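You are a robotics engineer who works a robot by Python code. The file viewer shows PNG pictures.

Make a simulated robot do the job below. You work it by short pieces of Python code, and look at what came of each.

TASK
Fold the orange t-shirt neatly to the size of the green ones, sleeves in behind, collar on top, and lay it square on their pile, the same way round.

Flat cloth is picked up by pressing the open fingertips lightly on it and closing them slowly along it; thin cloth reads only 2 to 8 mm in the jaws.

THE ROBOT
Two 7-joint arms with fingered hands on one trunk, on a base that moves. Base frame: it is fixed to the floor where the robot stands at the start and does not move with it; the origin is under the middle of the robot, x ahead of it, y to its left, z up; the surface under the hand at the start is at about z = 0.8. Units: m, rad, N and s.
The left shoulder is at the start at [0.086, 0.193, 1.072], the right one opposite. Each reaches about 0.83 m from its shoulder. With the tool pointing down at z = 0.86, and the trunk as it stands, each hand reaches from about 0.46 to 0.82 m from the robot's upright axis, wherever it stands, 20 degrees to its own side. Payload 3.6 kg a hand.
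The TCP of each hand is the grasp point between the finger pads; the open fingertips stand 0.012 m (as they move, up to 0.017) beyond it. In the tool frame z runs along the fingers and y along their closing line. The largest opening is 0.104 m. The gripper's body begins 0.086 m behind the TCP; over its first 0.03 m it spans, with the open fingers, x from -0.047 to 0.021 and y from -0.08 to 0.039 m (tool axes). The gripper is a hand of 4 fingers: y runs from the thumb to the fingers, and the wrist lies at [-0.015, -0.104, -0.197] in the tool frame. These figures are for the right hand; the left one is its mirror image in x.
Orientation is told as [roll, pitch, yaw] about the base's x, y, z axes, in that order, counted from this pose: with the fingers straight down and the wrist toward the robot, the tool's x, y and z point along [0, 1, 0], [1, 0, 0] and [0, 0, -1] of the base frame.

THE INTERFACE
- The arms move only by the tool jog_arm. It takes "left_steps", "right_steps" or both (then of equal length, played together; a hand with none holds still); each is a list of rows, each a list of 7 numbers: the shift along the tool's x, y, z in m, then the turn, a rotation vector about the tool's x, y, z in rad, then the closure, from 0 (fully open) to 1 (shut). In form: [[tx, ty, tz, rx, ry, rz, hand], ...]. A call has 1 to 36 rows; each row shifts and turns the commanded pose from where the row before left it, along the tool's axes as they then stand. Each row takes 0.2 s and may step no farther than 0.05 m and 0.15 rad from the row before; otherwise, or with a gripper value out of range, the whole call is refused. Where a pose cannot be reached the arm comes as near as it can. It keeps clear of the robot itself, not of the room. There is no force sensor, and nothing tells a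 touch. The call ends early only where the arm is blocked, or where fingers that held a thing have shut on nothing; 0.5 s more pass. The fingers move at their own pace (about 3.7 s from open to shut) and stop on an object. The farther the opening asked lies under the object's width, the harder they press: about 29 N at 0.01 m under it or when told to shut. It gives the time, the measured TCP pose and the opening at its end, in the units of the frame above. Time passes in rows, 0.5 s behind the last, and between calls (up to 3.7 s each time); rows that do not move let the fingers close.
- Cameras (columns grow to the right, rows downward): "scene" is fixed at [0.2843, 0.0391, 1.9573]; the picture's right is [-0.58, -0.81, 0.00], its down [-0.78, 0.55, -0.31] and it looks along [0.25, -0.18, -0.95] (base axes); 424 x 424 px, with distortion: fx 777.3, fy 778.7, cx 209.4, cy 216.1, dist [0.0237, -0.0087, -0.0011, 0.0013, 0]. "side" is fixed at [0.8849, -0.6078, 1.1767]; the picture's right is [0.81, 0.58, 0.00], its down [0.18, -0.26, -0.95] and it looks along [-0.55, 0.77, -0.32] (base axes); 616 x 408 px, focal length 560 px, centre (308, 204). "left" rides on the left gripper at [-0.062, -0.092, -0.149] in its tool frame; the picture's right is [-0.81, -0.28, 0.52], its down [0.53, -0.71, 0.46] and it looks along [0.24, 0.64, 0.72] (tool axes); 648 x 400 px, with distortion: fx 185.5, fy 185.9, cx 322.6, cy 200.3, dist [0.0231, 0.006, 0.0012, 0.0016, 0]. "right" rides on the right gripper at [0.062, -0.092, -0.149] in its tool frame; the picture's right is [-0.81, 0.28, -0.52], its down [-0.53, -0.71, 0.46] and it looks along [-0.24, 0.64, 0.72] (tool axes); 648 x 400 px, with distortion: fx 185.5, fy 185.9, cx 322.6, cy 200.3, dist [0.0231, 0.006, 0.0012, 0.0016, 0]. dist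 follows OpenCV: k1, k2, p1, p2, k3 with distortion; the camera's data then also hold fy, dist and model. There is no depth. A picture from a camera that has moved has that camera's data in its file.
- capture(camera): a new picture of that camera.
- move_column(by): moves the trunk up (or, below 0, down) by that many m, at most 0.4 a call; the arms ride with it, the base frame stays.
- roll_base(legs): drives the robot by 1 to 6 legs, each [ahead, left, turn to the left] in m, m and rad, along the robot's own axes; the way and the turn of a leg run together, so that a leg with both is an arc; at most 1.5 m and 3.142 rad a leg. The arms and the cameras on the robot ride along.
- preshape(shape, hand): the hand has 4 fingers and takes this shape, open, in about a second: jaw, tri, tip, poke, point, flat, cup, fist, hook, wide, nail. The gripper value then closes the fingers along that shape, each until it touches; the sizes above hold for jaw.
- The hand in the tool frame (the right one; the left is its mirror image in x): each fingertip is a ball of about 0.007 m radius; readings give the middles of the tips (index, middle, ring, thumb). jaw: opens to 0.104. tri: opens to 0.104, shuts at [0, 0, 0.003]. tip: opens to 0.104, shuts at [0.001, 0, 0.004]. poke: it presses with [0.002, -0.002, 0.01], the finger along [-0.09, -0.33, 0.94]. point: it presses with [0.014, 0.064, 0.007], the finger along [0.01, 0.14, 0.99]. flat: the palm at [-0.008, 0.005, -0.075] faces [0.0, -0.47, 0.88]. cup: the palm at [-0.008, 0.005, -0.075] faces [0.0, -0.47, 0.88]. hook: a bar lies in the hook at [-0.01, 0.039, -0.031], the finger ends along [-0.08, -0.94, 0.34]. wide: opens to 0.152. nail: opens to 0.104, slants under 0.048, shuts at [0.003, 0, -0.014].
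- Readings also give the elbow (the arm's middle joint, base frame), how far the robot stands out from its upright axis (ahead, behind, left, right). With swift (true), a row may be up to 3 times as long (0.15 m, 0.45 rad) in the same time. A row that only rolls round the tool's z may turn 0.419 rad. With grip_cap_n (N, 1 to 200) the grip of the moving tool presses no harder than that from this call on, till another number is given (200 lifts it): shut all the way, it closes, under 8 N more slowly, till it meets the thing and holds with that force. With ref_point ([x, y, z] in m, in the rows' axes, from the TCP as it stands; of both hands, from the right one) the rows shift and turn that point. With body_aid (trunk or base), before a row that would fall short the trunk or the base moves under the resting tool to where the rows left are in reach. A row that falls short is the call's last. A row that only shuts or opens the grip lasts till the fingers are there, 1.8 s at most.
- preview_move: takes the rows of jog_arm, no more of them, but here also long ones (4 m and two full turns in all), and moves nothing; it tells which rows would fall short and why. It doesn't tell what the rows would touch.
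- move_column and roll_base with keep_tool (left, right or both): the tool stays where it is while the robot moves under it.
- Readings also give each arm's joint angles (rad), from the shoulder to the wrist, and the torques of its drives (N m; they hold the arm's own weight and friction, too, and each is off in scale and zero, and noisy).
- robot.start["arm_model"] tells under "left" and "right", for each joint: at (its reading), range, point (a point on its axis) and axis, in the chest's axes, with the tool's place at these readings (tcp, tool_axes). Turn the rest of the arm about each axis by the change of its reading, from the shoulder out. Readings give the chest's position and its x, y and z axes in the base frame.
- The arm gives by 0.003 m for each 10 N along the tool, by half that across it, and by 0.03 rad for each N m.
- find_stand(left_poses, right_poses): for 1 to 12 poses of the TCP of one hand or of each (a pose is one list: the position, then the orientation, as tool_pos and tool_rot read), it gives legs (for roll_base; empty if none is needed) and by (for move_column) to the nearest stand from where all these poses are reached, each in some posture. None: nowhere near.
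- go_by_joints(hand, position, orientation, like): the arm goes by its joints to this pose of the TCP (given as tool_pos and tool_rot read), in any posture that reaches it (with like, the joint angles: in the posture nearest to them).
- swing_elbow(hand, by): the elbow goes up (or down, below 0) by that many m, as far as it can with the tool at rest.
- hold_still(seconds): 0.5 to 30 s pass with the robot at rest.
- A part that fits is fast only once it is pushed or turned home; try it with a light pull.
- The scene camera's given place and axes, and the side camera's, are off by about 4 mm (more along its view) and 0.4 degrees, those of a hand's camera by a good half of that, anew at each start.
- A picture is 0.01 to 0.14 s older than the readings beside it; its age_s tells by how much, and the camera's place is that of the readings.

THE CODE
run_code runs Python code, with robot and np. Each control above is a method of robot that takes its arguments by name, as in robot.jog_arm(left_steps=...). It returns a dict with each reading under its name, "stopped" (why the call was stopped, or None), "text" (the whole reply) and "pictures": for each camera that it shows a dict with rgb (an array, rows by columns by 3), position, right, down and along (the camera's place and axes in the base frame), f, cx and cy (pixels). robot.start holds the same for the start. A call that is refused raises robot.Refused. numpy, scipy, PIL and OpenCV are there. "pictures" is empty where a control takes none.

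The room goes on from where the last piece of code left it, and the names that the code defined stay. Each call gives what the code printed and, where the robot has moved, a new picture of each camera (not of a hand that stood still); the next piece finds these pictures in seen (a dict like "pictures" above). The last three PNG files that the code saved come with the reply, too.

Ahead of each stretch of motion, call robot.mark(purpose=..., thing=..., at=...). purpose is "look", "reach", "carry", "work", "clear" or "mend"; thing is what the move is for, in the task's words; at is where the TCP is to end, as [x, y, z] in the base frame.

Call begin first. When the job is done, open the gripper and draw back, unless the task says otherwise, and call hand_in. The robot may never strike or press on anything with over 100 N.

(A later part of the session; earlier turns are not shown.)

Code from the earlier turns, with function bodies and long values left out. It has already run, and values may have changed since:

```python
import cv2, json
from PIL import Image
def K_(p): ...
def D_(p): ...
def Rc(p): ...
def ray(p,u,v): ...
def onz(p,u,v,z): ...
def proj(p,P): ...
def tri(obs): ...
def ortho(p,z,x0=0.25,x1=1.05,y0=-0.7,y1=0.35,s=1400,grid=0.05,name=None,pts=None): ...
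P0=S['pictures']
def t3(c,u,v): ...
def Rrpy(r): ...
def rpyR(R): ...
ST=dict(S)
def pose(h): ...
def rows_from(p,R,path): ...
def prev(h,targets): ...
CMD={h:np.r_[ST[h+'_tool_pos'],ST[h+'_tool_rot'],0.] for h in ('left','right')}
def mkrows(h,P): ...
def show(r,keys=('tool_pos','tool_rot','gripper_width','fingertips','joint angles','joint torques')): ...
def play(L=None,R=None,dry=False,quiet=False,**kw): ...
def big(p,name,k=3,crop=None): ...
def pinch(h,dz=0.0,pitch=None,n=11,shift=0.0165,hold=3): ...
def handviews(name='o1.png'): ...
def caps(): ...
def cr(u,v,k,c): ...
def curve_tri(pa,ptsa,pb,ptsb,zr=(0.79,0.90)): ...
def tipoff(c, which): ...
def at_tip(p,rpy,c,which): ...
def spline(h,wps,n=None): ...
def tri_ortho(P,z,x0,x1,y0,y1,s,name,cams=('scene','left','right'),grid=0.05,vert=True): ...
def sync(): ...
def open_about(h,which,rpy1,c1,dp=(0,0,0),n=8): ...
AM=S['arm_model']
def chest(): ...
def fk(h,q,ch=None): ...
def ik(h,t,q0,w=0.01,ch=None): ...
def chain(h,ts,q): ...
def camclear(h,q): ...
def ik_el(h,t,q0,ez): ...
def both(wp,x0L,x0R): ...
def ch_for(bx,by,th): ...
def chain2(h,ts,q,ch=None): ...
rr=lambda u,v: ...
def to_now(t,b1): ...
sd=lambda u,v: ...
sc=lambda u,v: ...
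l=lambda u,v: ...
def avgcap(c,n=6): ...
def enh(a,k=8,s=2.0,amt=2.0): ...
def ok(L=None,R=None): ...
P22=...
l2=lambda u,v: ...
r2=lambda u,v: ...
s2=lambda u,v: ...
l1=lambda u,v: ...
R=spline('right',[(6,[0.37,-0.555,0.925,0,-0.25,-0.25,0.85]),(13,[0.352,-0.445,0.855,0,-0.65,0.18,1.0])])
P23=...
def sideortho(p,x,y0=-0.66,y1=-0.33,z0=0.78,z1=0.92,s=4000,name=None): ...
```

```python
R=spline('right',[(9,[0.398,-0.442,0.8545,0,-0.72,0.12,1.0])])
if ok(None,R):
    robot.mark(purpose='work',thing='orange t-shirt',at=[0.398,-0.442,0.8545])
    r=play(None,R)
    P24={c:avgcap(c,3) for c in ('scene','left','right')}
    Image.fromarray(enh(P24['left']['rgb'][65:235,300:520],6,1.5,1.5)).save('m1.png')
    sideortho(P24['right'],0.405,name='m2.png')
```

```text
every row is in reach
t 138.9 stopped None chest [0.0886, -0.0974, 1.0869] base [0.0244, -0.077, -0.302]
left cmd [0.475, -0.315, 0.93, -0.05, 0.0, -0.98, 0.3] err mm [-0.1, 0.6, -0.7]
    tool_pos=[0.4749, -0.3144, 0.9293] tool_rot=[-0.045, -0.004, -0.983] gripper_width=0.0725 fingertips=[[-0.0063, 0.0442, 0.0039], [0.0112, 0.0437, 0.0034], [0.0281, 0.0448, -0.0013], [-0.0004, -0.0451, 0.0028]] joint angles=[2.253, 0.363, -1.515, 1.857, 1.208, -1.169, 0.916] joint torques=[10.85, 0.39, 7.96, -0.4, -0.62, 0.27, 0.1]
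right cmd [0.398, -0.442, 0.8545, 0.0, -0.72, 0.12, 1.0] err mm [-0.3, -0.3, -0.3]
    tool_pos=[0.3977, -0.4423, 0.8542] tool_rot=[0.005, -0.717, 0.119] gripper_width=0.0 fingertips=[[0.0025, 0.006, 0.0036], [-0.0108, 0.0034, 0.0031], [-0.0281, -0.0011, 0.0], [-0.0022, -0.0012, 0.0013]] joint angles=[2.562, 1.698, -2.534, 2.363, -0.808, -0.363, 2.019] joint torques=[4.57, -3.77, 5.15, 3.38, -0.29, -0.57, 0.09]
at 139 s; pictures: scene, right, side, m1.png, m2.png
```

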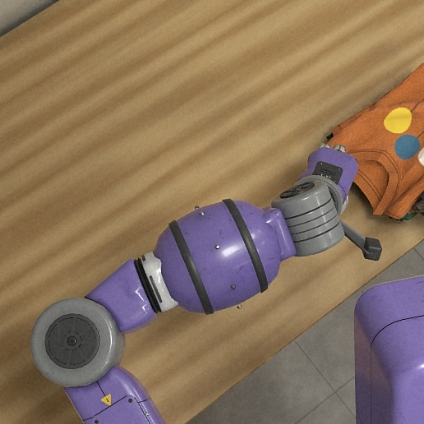

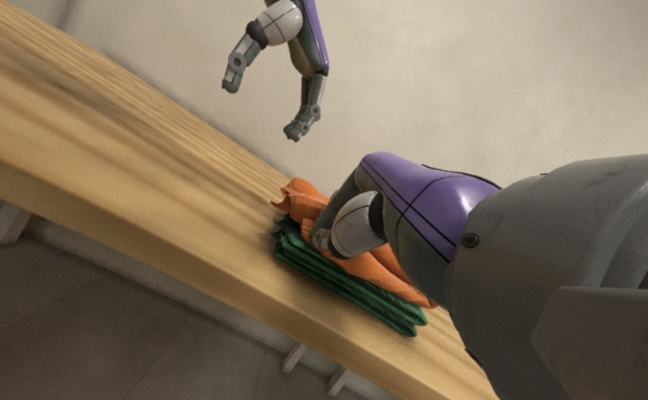

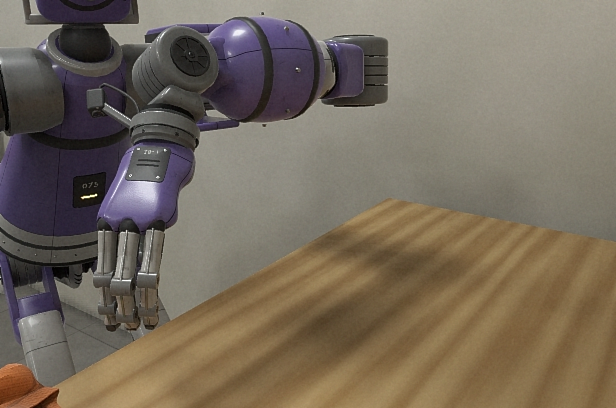

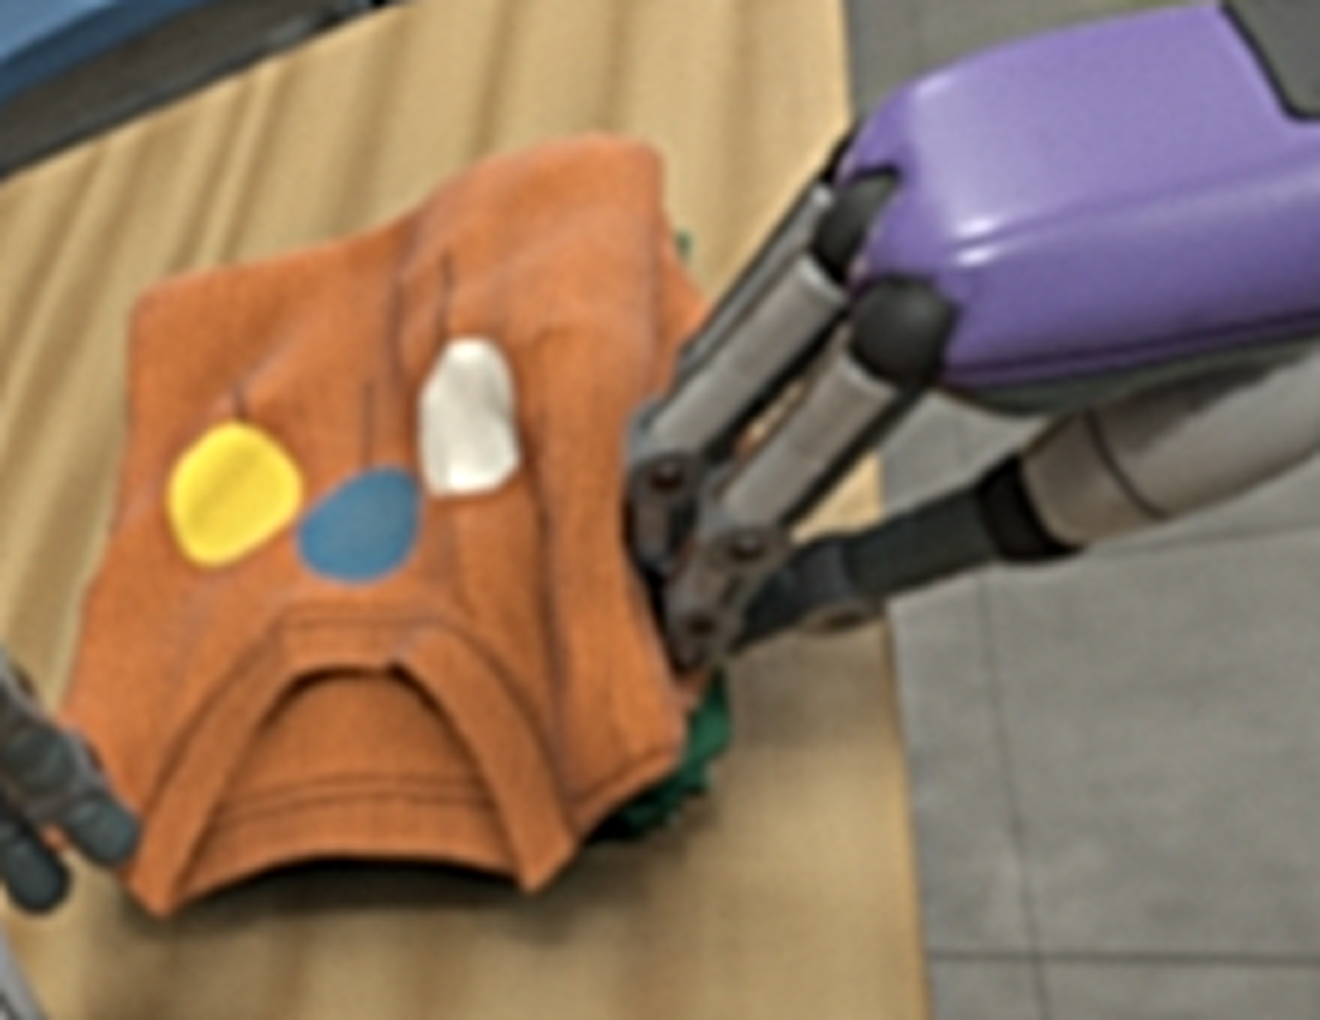

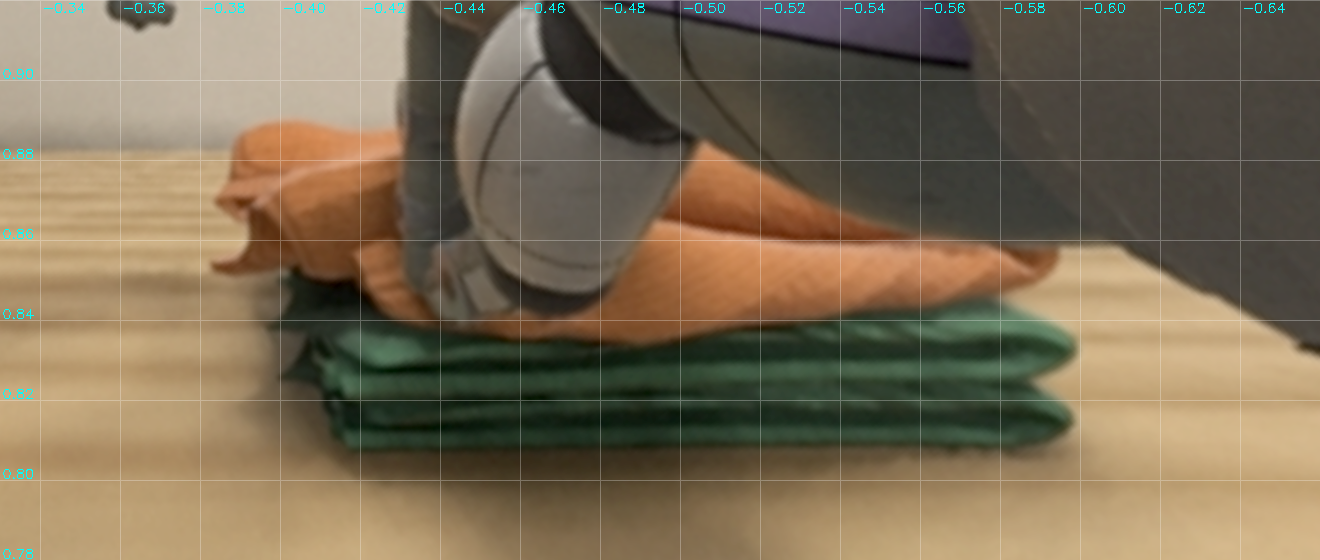

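```python
R=spline('right',[(4,[0.372,-0.447,0.858,0,-0.68,0.14,1.0]),(8,[0.365,-0.475,0.90,0,-0.55,0.15,0.9])])
if ok(None,R):
    robot.mark(purpose='clear',thing='orange t-shirt',at=[0.365,-0.475,0.90])
    r=play(None,R)
    P25={c:avgcap(c,3) for c in ('scene','left','right')}
    Image.fromarray(enh(P25['left']['rgb'][65:235,300:520],6,1.5,1.5)).save('n1.png')
    sideortho(P25['right'],0.40,name='n2.png')
    Image.fromarray(enh(P25['scene']['rgb'][55:235,315:424],7,1.5,1.0)).save('n3.png')
```

```text
every row is in reach
t 141.0 stopped None chest [0.0886, -0.0974, 1.0871] base [0.0244, -0.077, -0.302]
left cmd [0.475, -0.315, 0.93, -0.05, 0.0, -0.98, 0.3] err mm [0.0, 0.5, -0.8]
    tool_pos=[0.475, -0.3145, 0.9292] tool_rot=[-0.045, -0.004, -0.983] gripper_width=0.0725 fingertips=[[-0.0063, 0.0442, 0.0039], [0.0112, 0.0437, 0.0034], [0.0281, 0.0448, -0.0013], [-0.0004, -0.0451, 0.0028]] joint angles=[2.253, 0.363, -1.515, 1.857, 1.206, -1.169, 0.916] joint torques=[10.96, 0.04, 8.08, -0.52, -0.56, 0.28, 0.05]
right cmd [0.365, -0.475, 0.9, 0.0, -0.55, 0.15, 0.9] err mm [-0.3, -0.2, -0.2]
    tool_pos=[0.3647, -0.4752, 0.8998] tool_rot=[0.0, -0.548, 0.15] gripper_width=0.0109 fingertips=[[0.006, 0.0123, 0.0038], [-0.0103, 0.012, 0.0037], [-0.028, 0.0131, -0.0002], [-0.0003, -0.0132, 0.0031]] joint angles=[1.531, 1.866, -1.307, 2.396, 0.012, -0.122, 1.464] joint torques=[2.69, 7.97, 5.61, 1.47, 0.01, -0.05, 0.09]
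at 141 s; pictures: scene, right, side, n1.png, n2.png, n3.png
```

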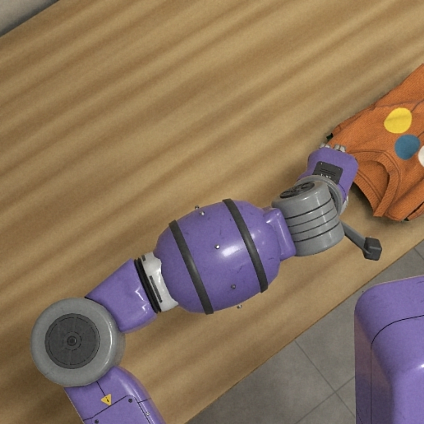

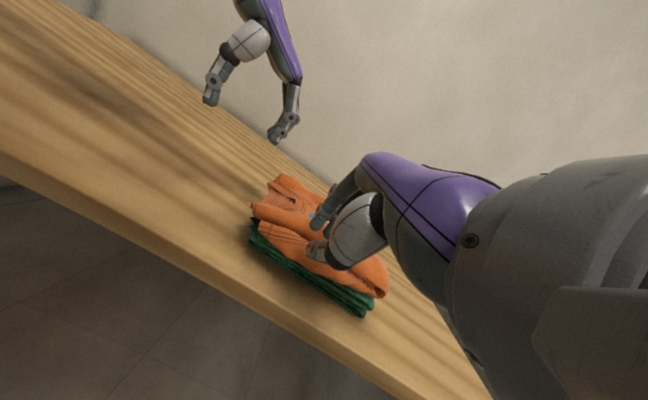

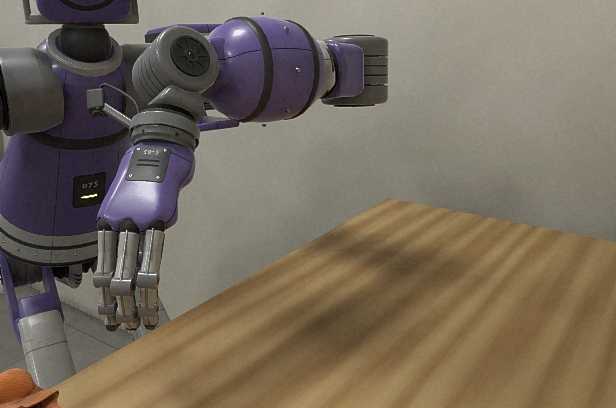

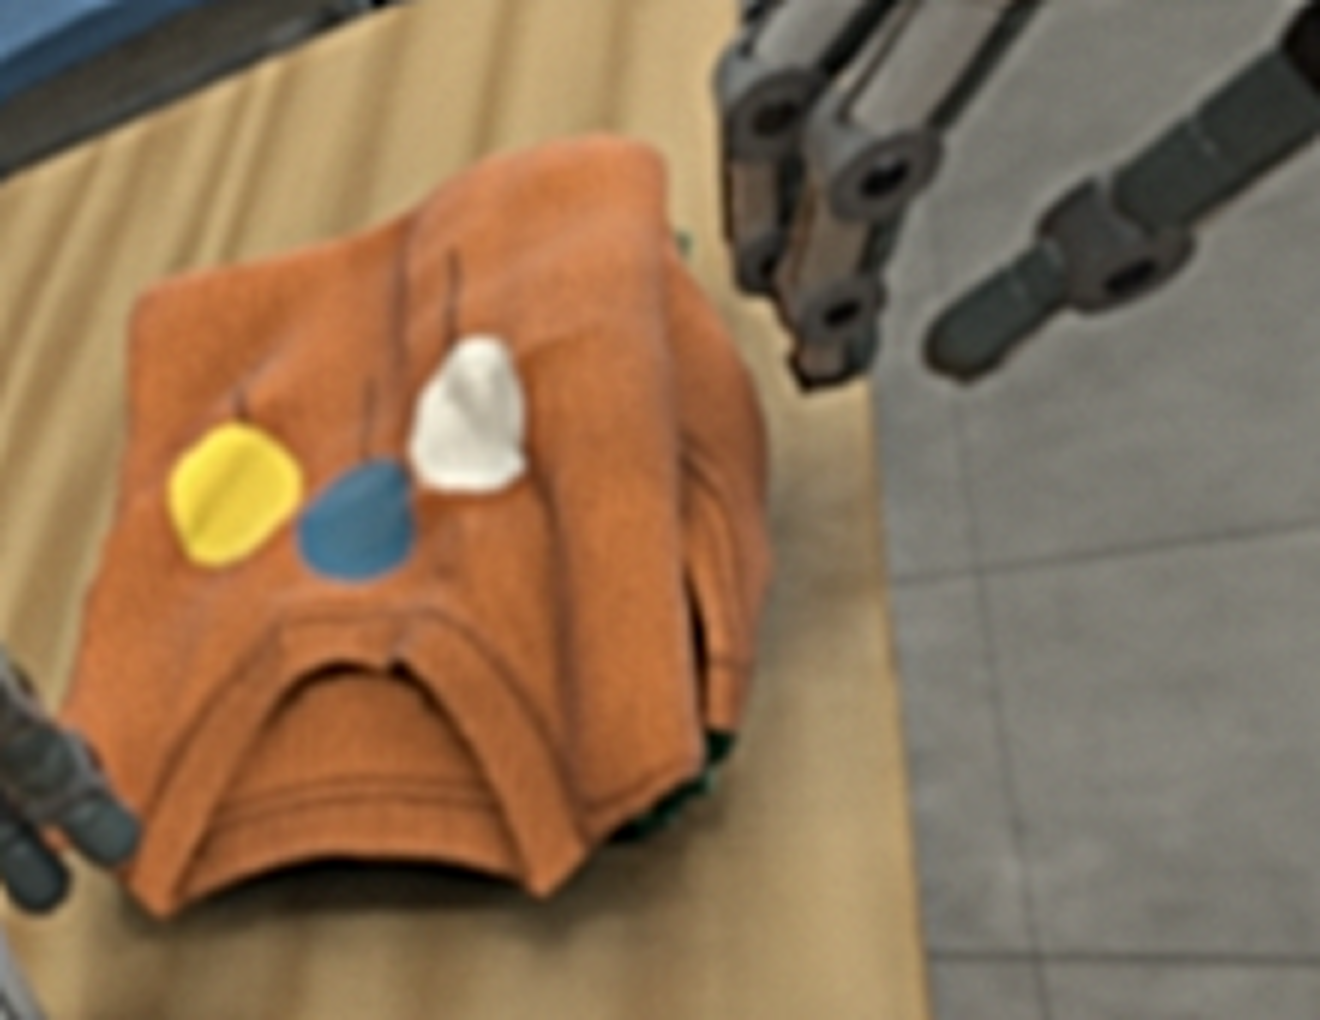

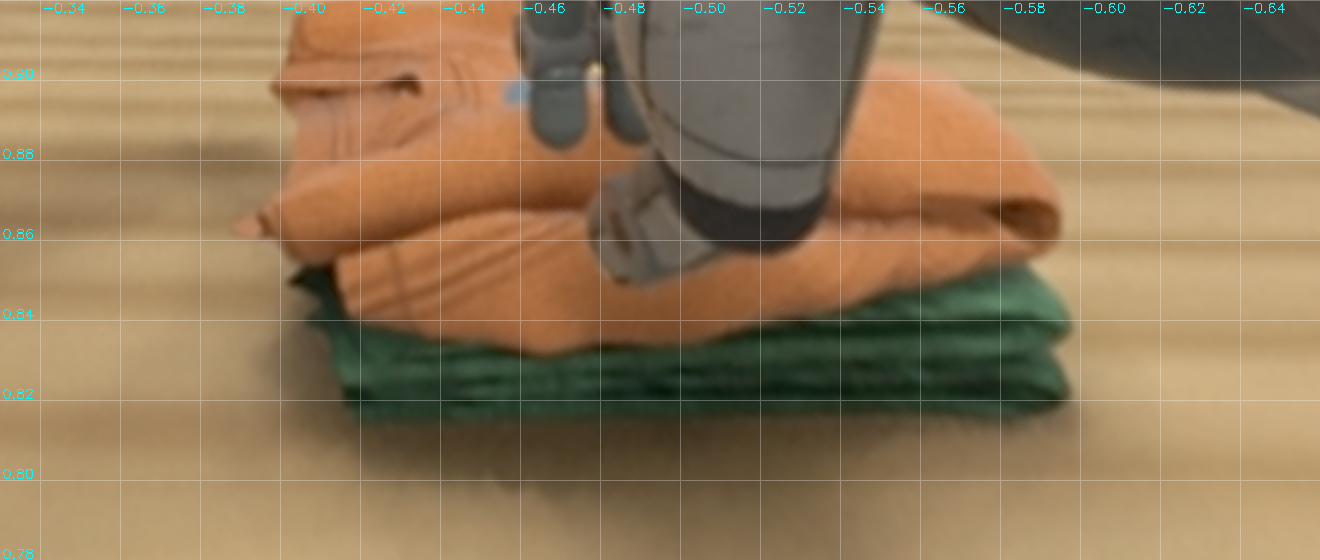

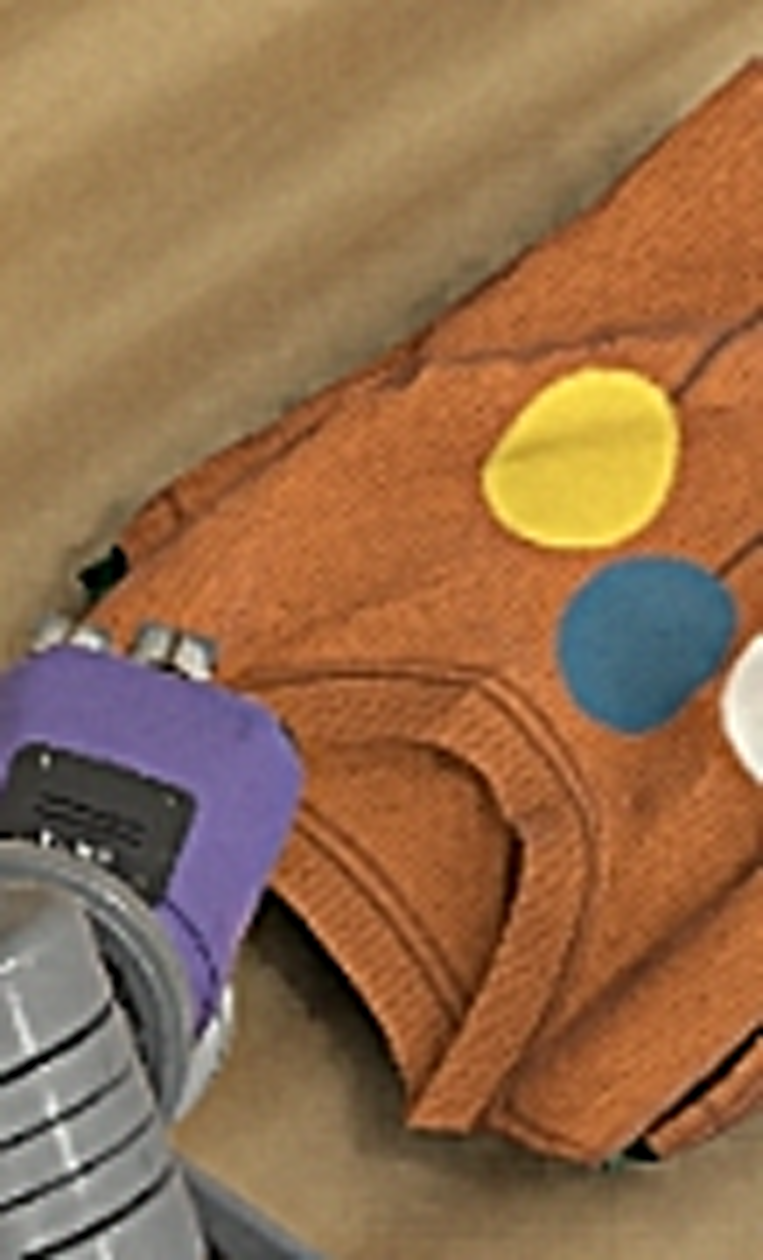

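```python
l3=lambda u,v:(P25['left'],)+cr(u,v,6,(300,65))
for u,v in [(735,725),(755,640),(772,560),(770,470),(755,385),(720,315),(680,250),(703,765),(690,560),(675,400)]:
    print((u,v),onz(*l3(u,v),0.855).round(3))
gp=np.array([[0.584,-0.595,0.835],[0.415,-0.605,0.835],[0.400,-0.416,0.835],[0.435,-0.392,0.835],[0.538,-0.379,0.835],[0.577,-0.40,0.835]])
def outl(p,z,name=None,s=2400):
    x0,x1,y0,y1=0.36,0.62,-0.66,-0.33
    im=ortho(p,z,x0,x1,y0,y1,s=s,grid=0.05)
    pts=np.c_[(y1-gp[:,1])*s,(x1-gp[:,0])*s].round().astype(np.int32)
    cv2.polylines(im,[pts],True,(0,255,0),1)
    return im
Image.fromarray(np.vstack([np.hstack([outl(P25['left'],0.862),outl(P25['scene'],0.862)]),np.hstack([outl(P22['right'],0.866),outl(P0['scene'],0.839)])])).save('o2.png')
```

```text
(735, 725) [ 0.398 -0.415  0.855]
(755, 640) [ 0.394 -0.437  0.855]
(772, 560) [ 0.391 -0.459  0.855]
(770, 470) [ 0.392 -0.486  0.855]
(755, 385) [ 0.395 -0.514  0.855]
(720, 315) [ 0.403 -0.543  0.855]
(680, 250) [ 0.413 -0.573  0.855]
(703, 765) [ 0.404 -0.406  0.855]
(690, 560) [ 0.408 -0.462  0.855]
(675, 400) [ 0.412 -0.515  0.855]
at 141 s; pictures: o2.png
```

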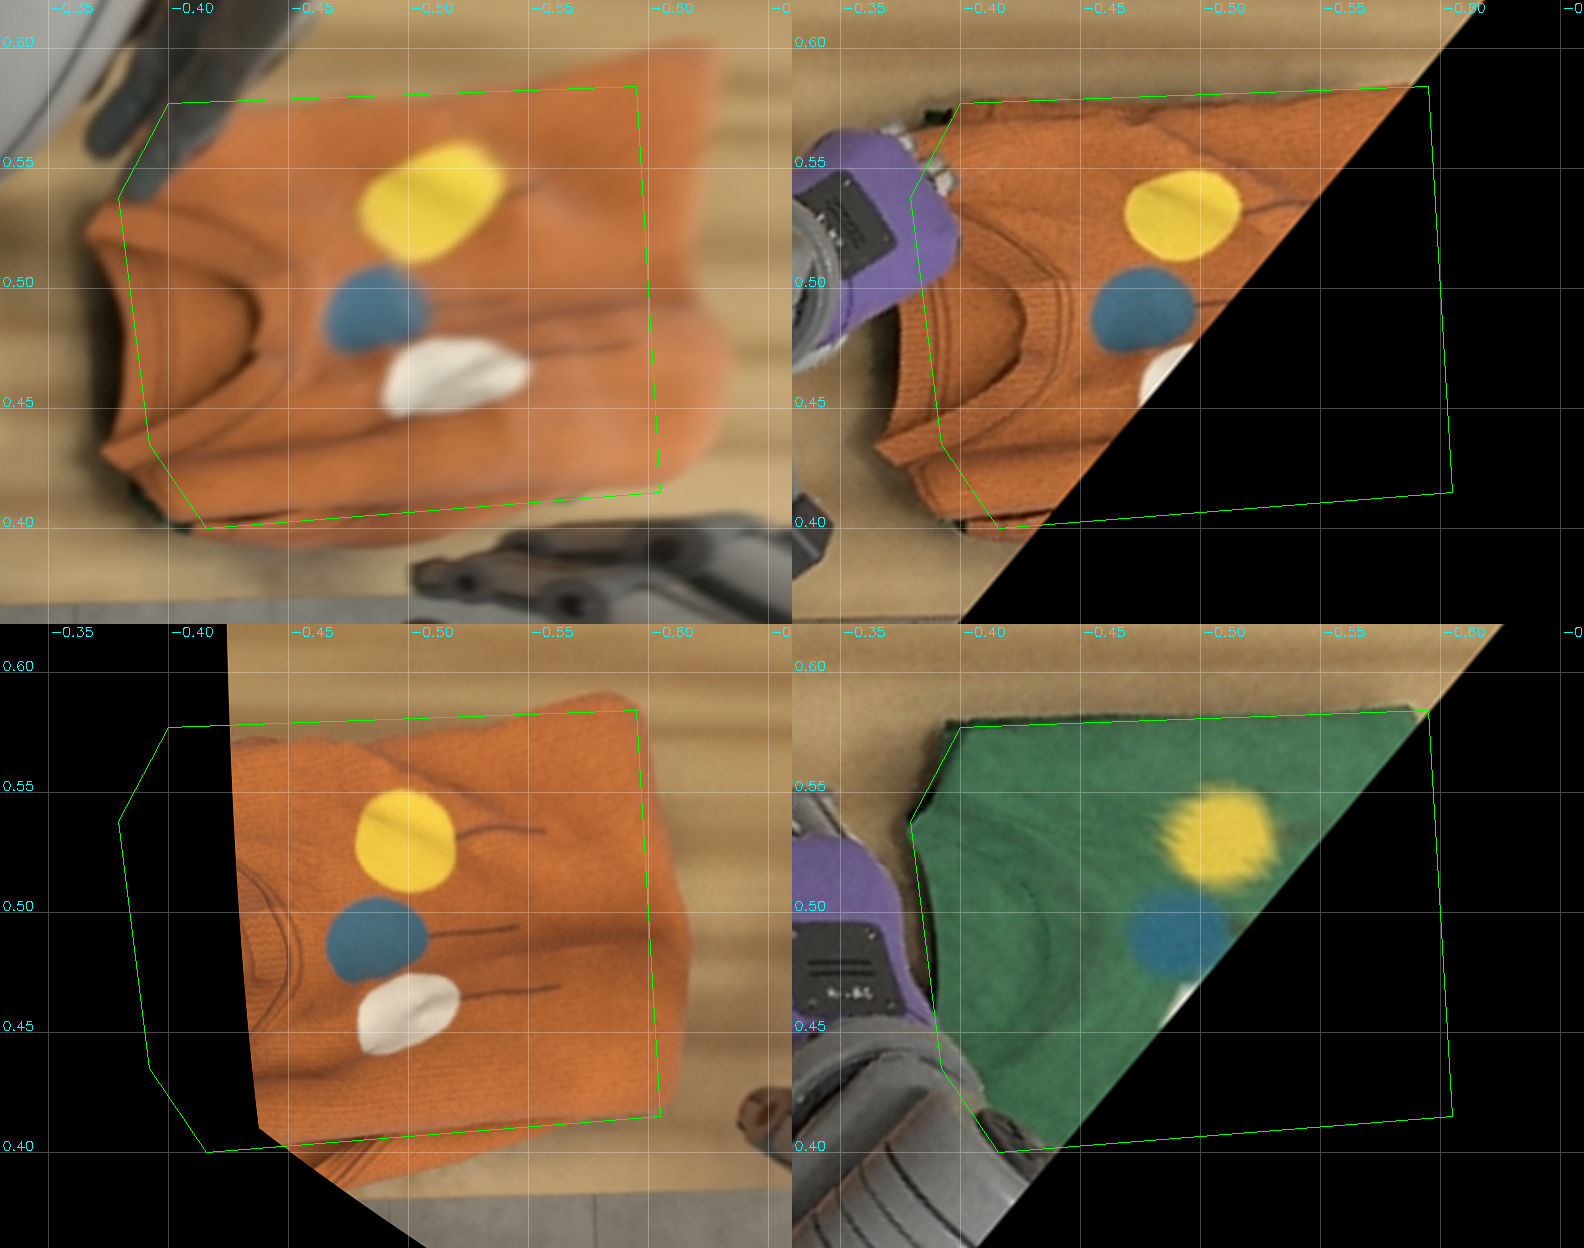

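```python
R=spline('right',[(5,[0.435,-0.53,0.925,0,-0.25,0.1,0.88]),(9,[0.494,-0.562,0.90,0,0,0.056,0.85]),(13,[0.497,-0.564,0.872,0,0,0.056,0.8]),(28,[0.499,-0.566,0.873,0,0,0.056,0.0]),(30,[0.499,-0.566,0.871,0,0,0.056,0.0])])
play(None,R,dry=True)
if ok(None,R):
    robot.mark(purpose='work',thing='orange t-shirt',at=[0.499,-0.566,0.871])
    r=play(None,R)
    P26={c:avgcap(c,3) for c in ('scene','left','right')}
    Image.fromarray(enh(P26['left']['rgb'][55:235,290:470],6,1.5,1.5)).save('p1.png')
    big(P26['right'],'p2.png',3,(40,120,440,400))
```

```text
right_steps 30 max step 0.0242 0.083
every row is in reach
right fingertips at the last pose, as now bent (base frame): [[0.511, -0.559, 0.867], [0.512, -0.576, 0.867], [0.514, -0.593, 0.871], [0.486, -0.567, 0.868]]
every row is in reach
t 155.0 stopped None chest [0.0885, -0.0973, 1.0876] base [0.0244, -0.077, -0.302]
left cmd [0.475, -0.315, 0.93, -0.05, 0.0, -0.98, 0.3] err mm [0.0, 0.6, -0.7]
    tool_pos=[0.475, -0.3144, 0.9293] tool_rot=[-0.045, -0.004, -0.983] gripper_width=0.0725 fingertips=[[-0.0063, 0.0442, 0.0039], [0.0112, 0.0437, 0.0034], [0.0281, 0.0448, -0.0013], [-0.0004, -0.0451, 0.0028]] joint angles=[2.251, 0.365, -1.515, 1.857, 1.206, -1.168, 0.916] joint torques=[10.78, 0.3, 8.01, -0.23, -0.61, 0.22, 0.08]
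right cmd [0.499, -0.566, 0.871, 0.0, 0.0, 0.056, 0.0] err mm [-0.9, -0.3, 0.0]
    tool_pos=[0.4981, -0.5663, 0.871] tool_rot=[0.002, 0.0, 0.056] gripper_width=0.0977 fingertips=[[0.0059, 0.0592, 0.0022], [-0.0115, 0.0578, 0.0037], [-0.0278, 0.0594, 0.0003], [0.0, -0.0583, 0.0011]] joint angles=[-0.143, 2.517, 0.037, 1.602, 0.045, 0.272, 2.211] joint torques=[14.06, 6.36, 3.33, -5.23, 0.11, -0.52, -0.07]
at 158 s; pictures: scene, right, side, p1.png, p2.png
```

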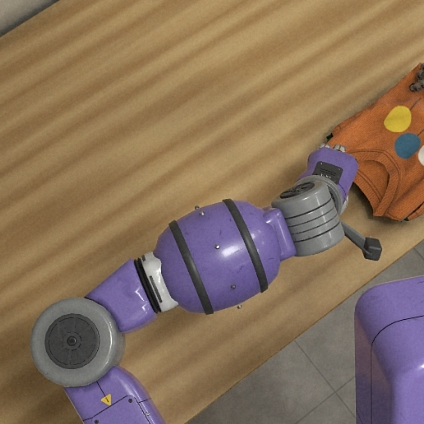

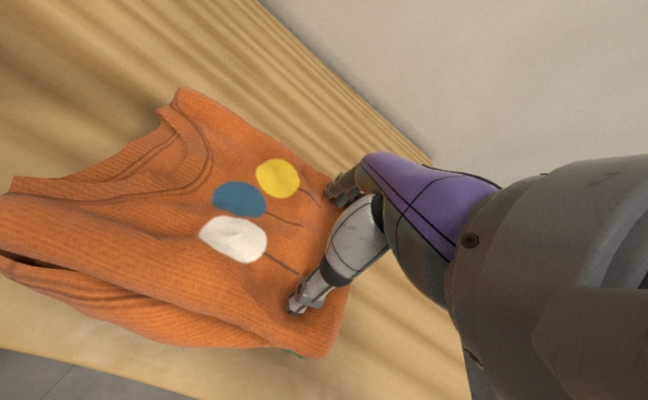

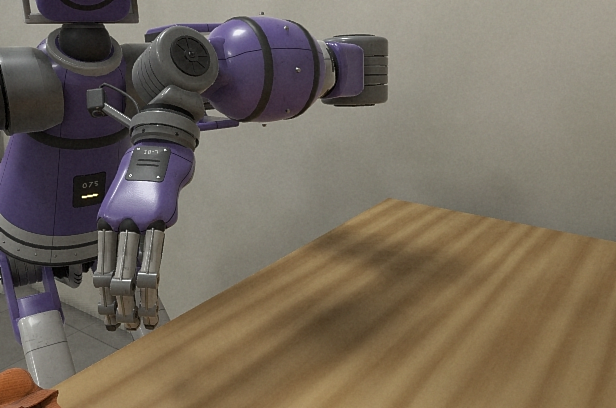

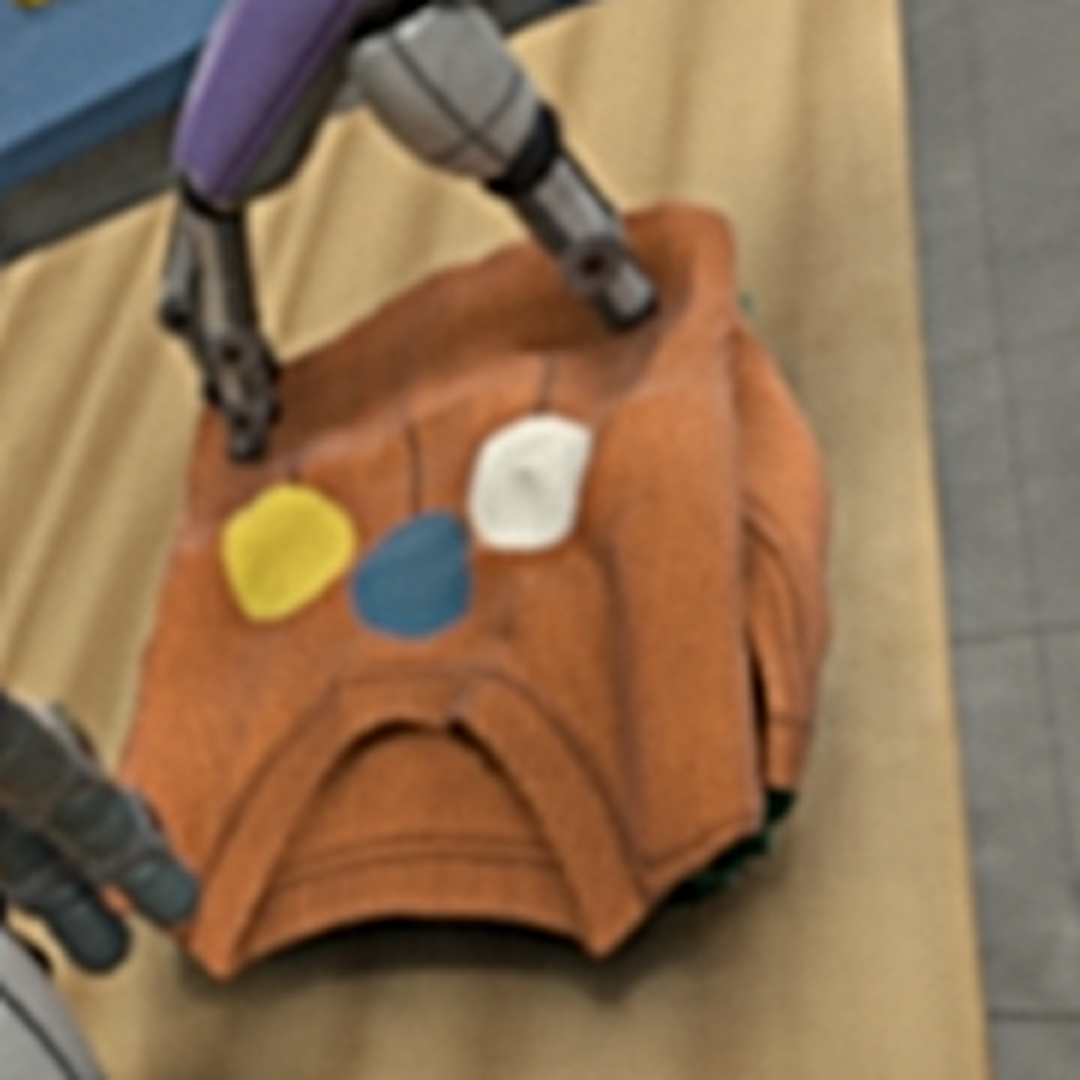

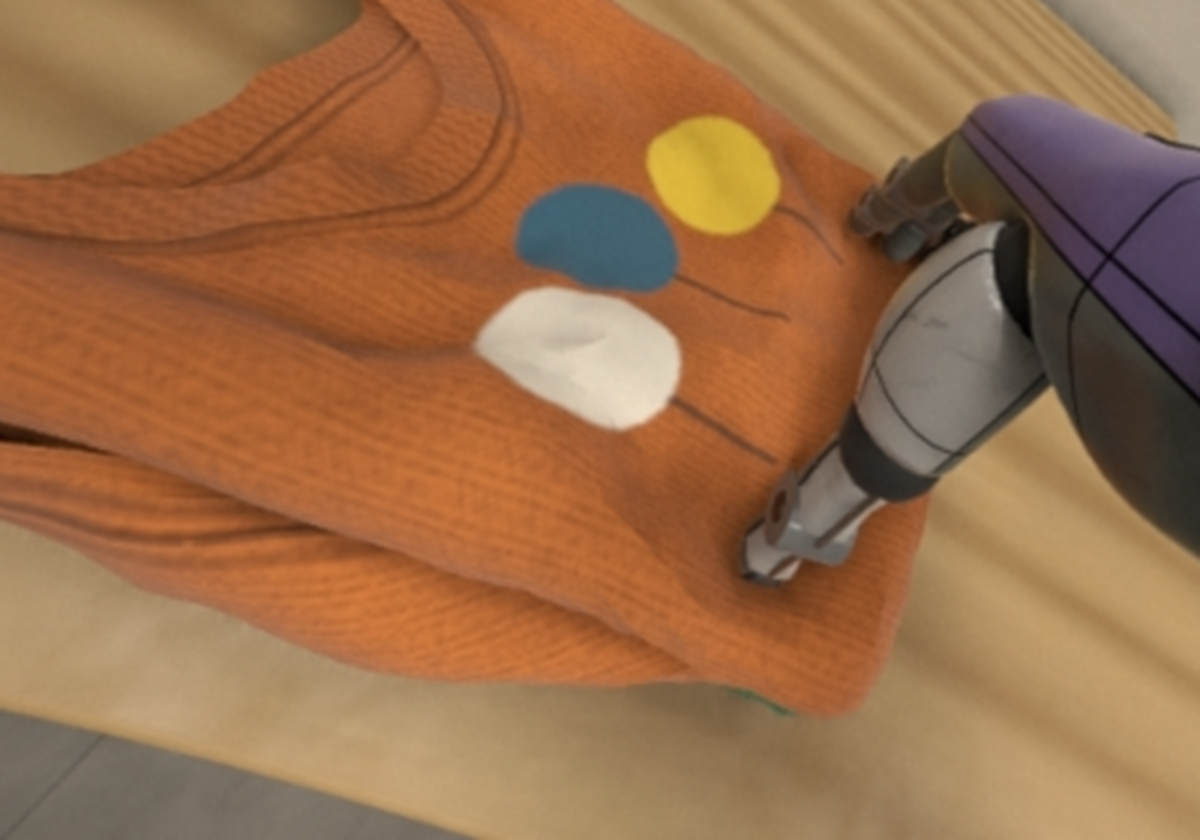

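```python
print(r['text'][-1400:])
print(CMD)
q=np.array(ST['right_joint angles']); p_,R_,pts=fk('right',q); print(pts.round(3),camclear('right',q)); print(AM['right']['range'])
```

```text
t: 155.0
left_tool_pos: [0.475, -0.3144, 0.9293]
left_tool_rot: [-0.045, -0.004, -0.983]
left_gripper_width: 0.0725
left_shape: jaw
left_fingertips: [[-0.0063, 0.0442, 0.0039], [0.0112, 0.0437, 0.0034], [0.0281, 0.0448, -0.0013], [-0.0004, -0.0451, 0.0028]]
left_joint angles: [2.251, 0.365, -1.515, 1.857, 1.206, -1.168, 0.916]
left_joint torques: [10.78, 0.3, 8.01, -0.23, -0.61, 0.22, 0.08]
left_elbow: [0.473, 0.073, 1.105]
right_tool_pos: [0.4981, -0.5663, 0.871]
right_tool_rot: [0.002, 0.0, 0.056]
right_gripper_width: 0.0977
right_shape: jaw
right_fingertips: [[0.0059, 0.0592, 0.0022], [-0.0115, 0.0578, 0.0037], [-0.0278, 0.0594, 0.0003], [0.0, -0.0583, 0.0011]]
right_joint angles: [-0.143, 2.517, 0.037, 1.602, 0.045, 0.272, 2.211]
right_joint torques: [14.06, 6.36, 3.33, -5.23, 0.11, -0.52, -0.07]
right_elbow: [0.177, -0.517, 1.245]
right joints allow a turn about the tool's z of: [0.0, -1.396]
trunk travel left (down, up): [-0.306, 0.231]
robot x, y, heading: [0.0244, -0.077, -0.302]
stands out: [0.68, 0.28, 0.33, 0.47]
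chest position: [0.0885, -0.0973, 1.0876]
chest axes: [[0.7925, -0.2456, -0.5583], [0.296, 0.9552, 0.0], [0.5332, -0.1653, 0.8297]]
{'left': array([ 0.475, -0.315,  0.93 , -0.05 ,  0.   , -0.98 ,  0.3  ]), 'right': array([ 0.499, -0.566,  0.871,  0.   ,  0.   ,  0.056,  0.   ])}
[[ 0.067 -0.221  1.076]
 [ 0.047 -0.286  1.076]
 [ 0.08  -0.354  1.133]
 [ 0.177 -0.516  1.245]
 [ 0.254 -0.553  1.2  ]
 [ 0.395 -0.587  1.068]
 [ 0.428 -0.585  1.024]] (0.092, -0.016)
[[-1.15192, 2.96706], [-0.40143, 2.56563], [-2.56563, 2.56563], [0.03491, 2.51327], [-2.86234, 2.86234], [-2.00713, 2.00713], [-3.00197, 3.00197]]
at 158 s; pictures: none, as the robot has not moved
```

```python
R=spline('right',[(4,[0.497,-0.568,0.912,0,0,0.04,0.0]),(9,[0.46,-0.60,0.94,0,0,-0.15,0.2])])
if ok(None,R):
    robot.mark(purpose='clear',thing='orange t-shirt',at=[0.46,-0.60,0.94])
    r=play(None,R)
    P27={c:avgcap(c,3) for c in ('scene','side','left','right')}
    Image.fromarray(enh(P27['left']['rgb'][75:235,300:460],8,1.5,1.5)).save('q1.png')
    Image.fromarray(enh(P27['right']['rgb'][100:400,0:360],4,1.5,1.0)).save('q2.png')
    Image.fromarray(np.vstack([np.hstack([outl(P27['left'],0.862),outl(P27['scene'],0.862)]),np.hstack([outl(P27['right'],0.866),outl(P22['right'],0.866)])])).save('q3.png')
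```

```text
every row is in reach
t 162.6 stopped None chest [0.0886, -0.0974, 1.0869] base [0.0244, -0.077, -0.302]
left cmd [0.475, -0.315, 0.93, -0.05, 0.0, -0.98, 0.3] err mm [0.0, 0.6, -0.8]
    tool_pos=[0.475, -0.3144, 0.9292] tool_rot=[-0.045, -0.004, -0.983] gripper_width=0.0725 fingertips=[[-0.0063, 0.0442, 0.0039], [0.0112, 0.0437, 0.0034], [0.0281, 0.0448, -0.0013], [-0.0004, -0.0451, 0.0028]] joint angles=[2.253, 0.365, -1.515, 1.857, 1.208, -1.169, 0.916] joint torques=[11.05, 0.05, 8.44, -0.44, -0.58, 0.2, 0.09]
right cmd [0.46, -0.6, 0.94, 0.0, 0.0, -0.15, 0.2] err mm [-0.7, -0.3, 0.1]
    tool_pos=[0.4593, -0.6003, 0.9401] tool_rot=[0.004, 0.003, -0.15] gripper_width=0.0862 fingertips=[[0.006, 0.0487, 0.0048], [-0.0107, 0.0502, 0.0041], [-0.0268, 0.0503, 0.0009], [-0.0005, -0.0455, 0.0044]] joint angles=[0.117, 2.571, -0.159, 1.684, -0.052, 0.319, 2.491] joint torques=[12.34, 8.55, 2.82, -6.37, 0.14, -0.59, -0.03]
at 163 s; pictures: scene, right, side, q1.png, q2.png, q3.png
```

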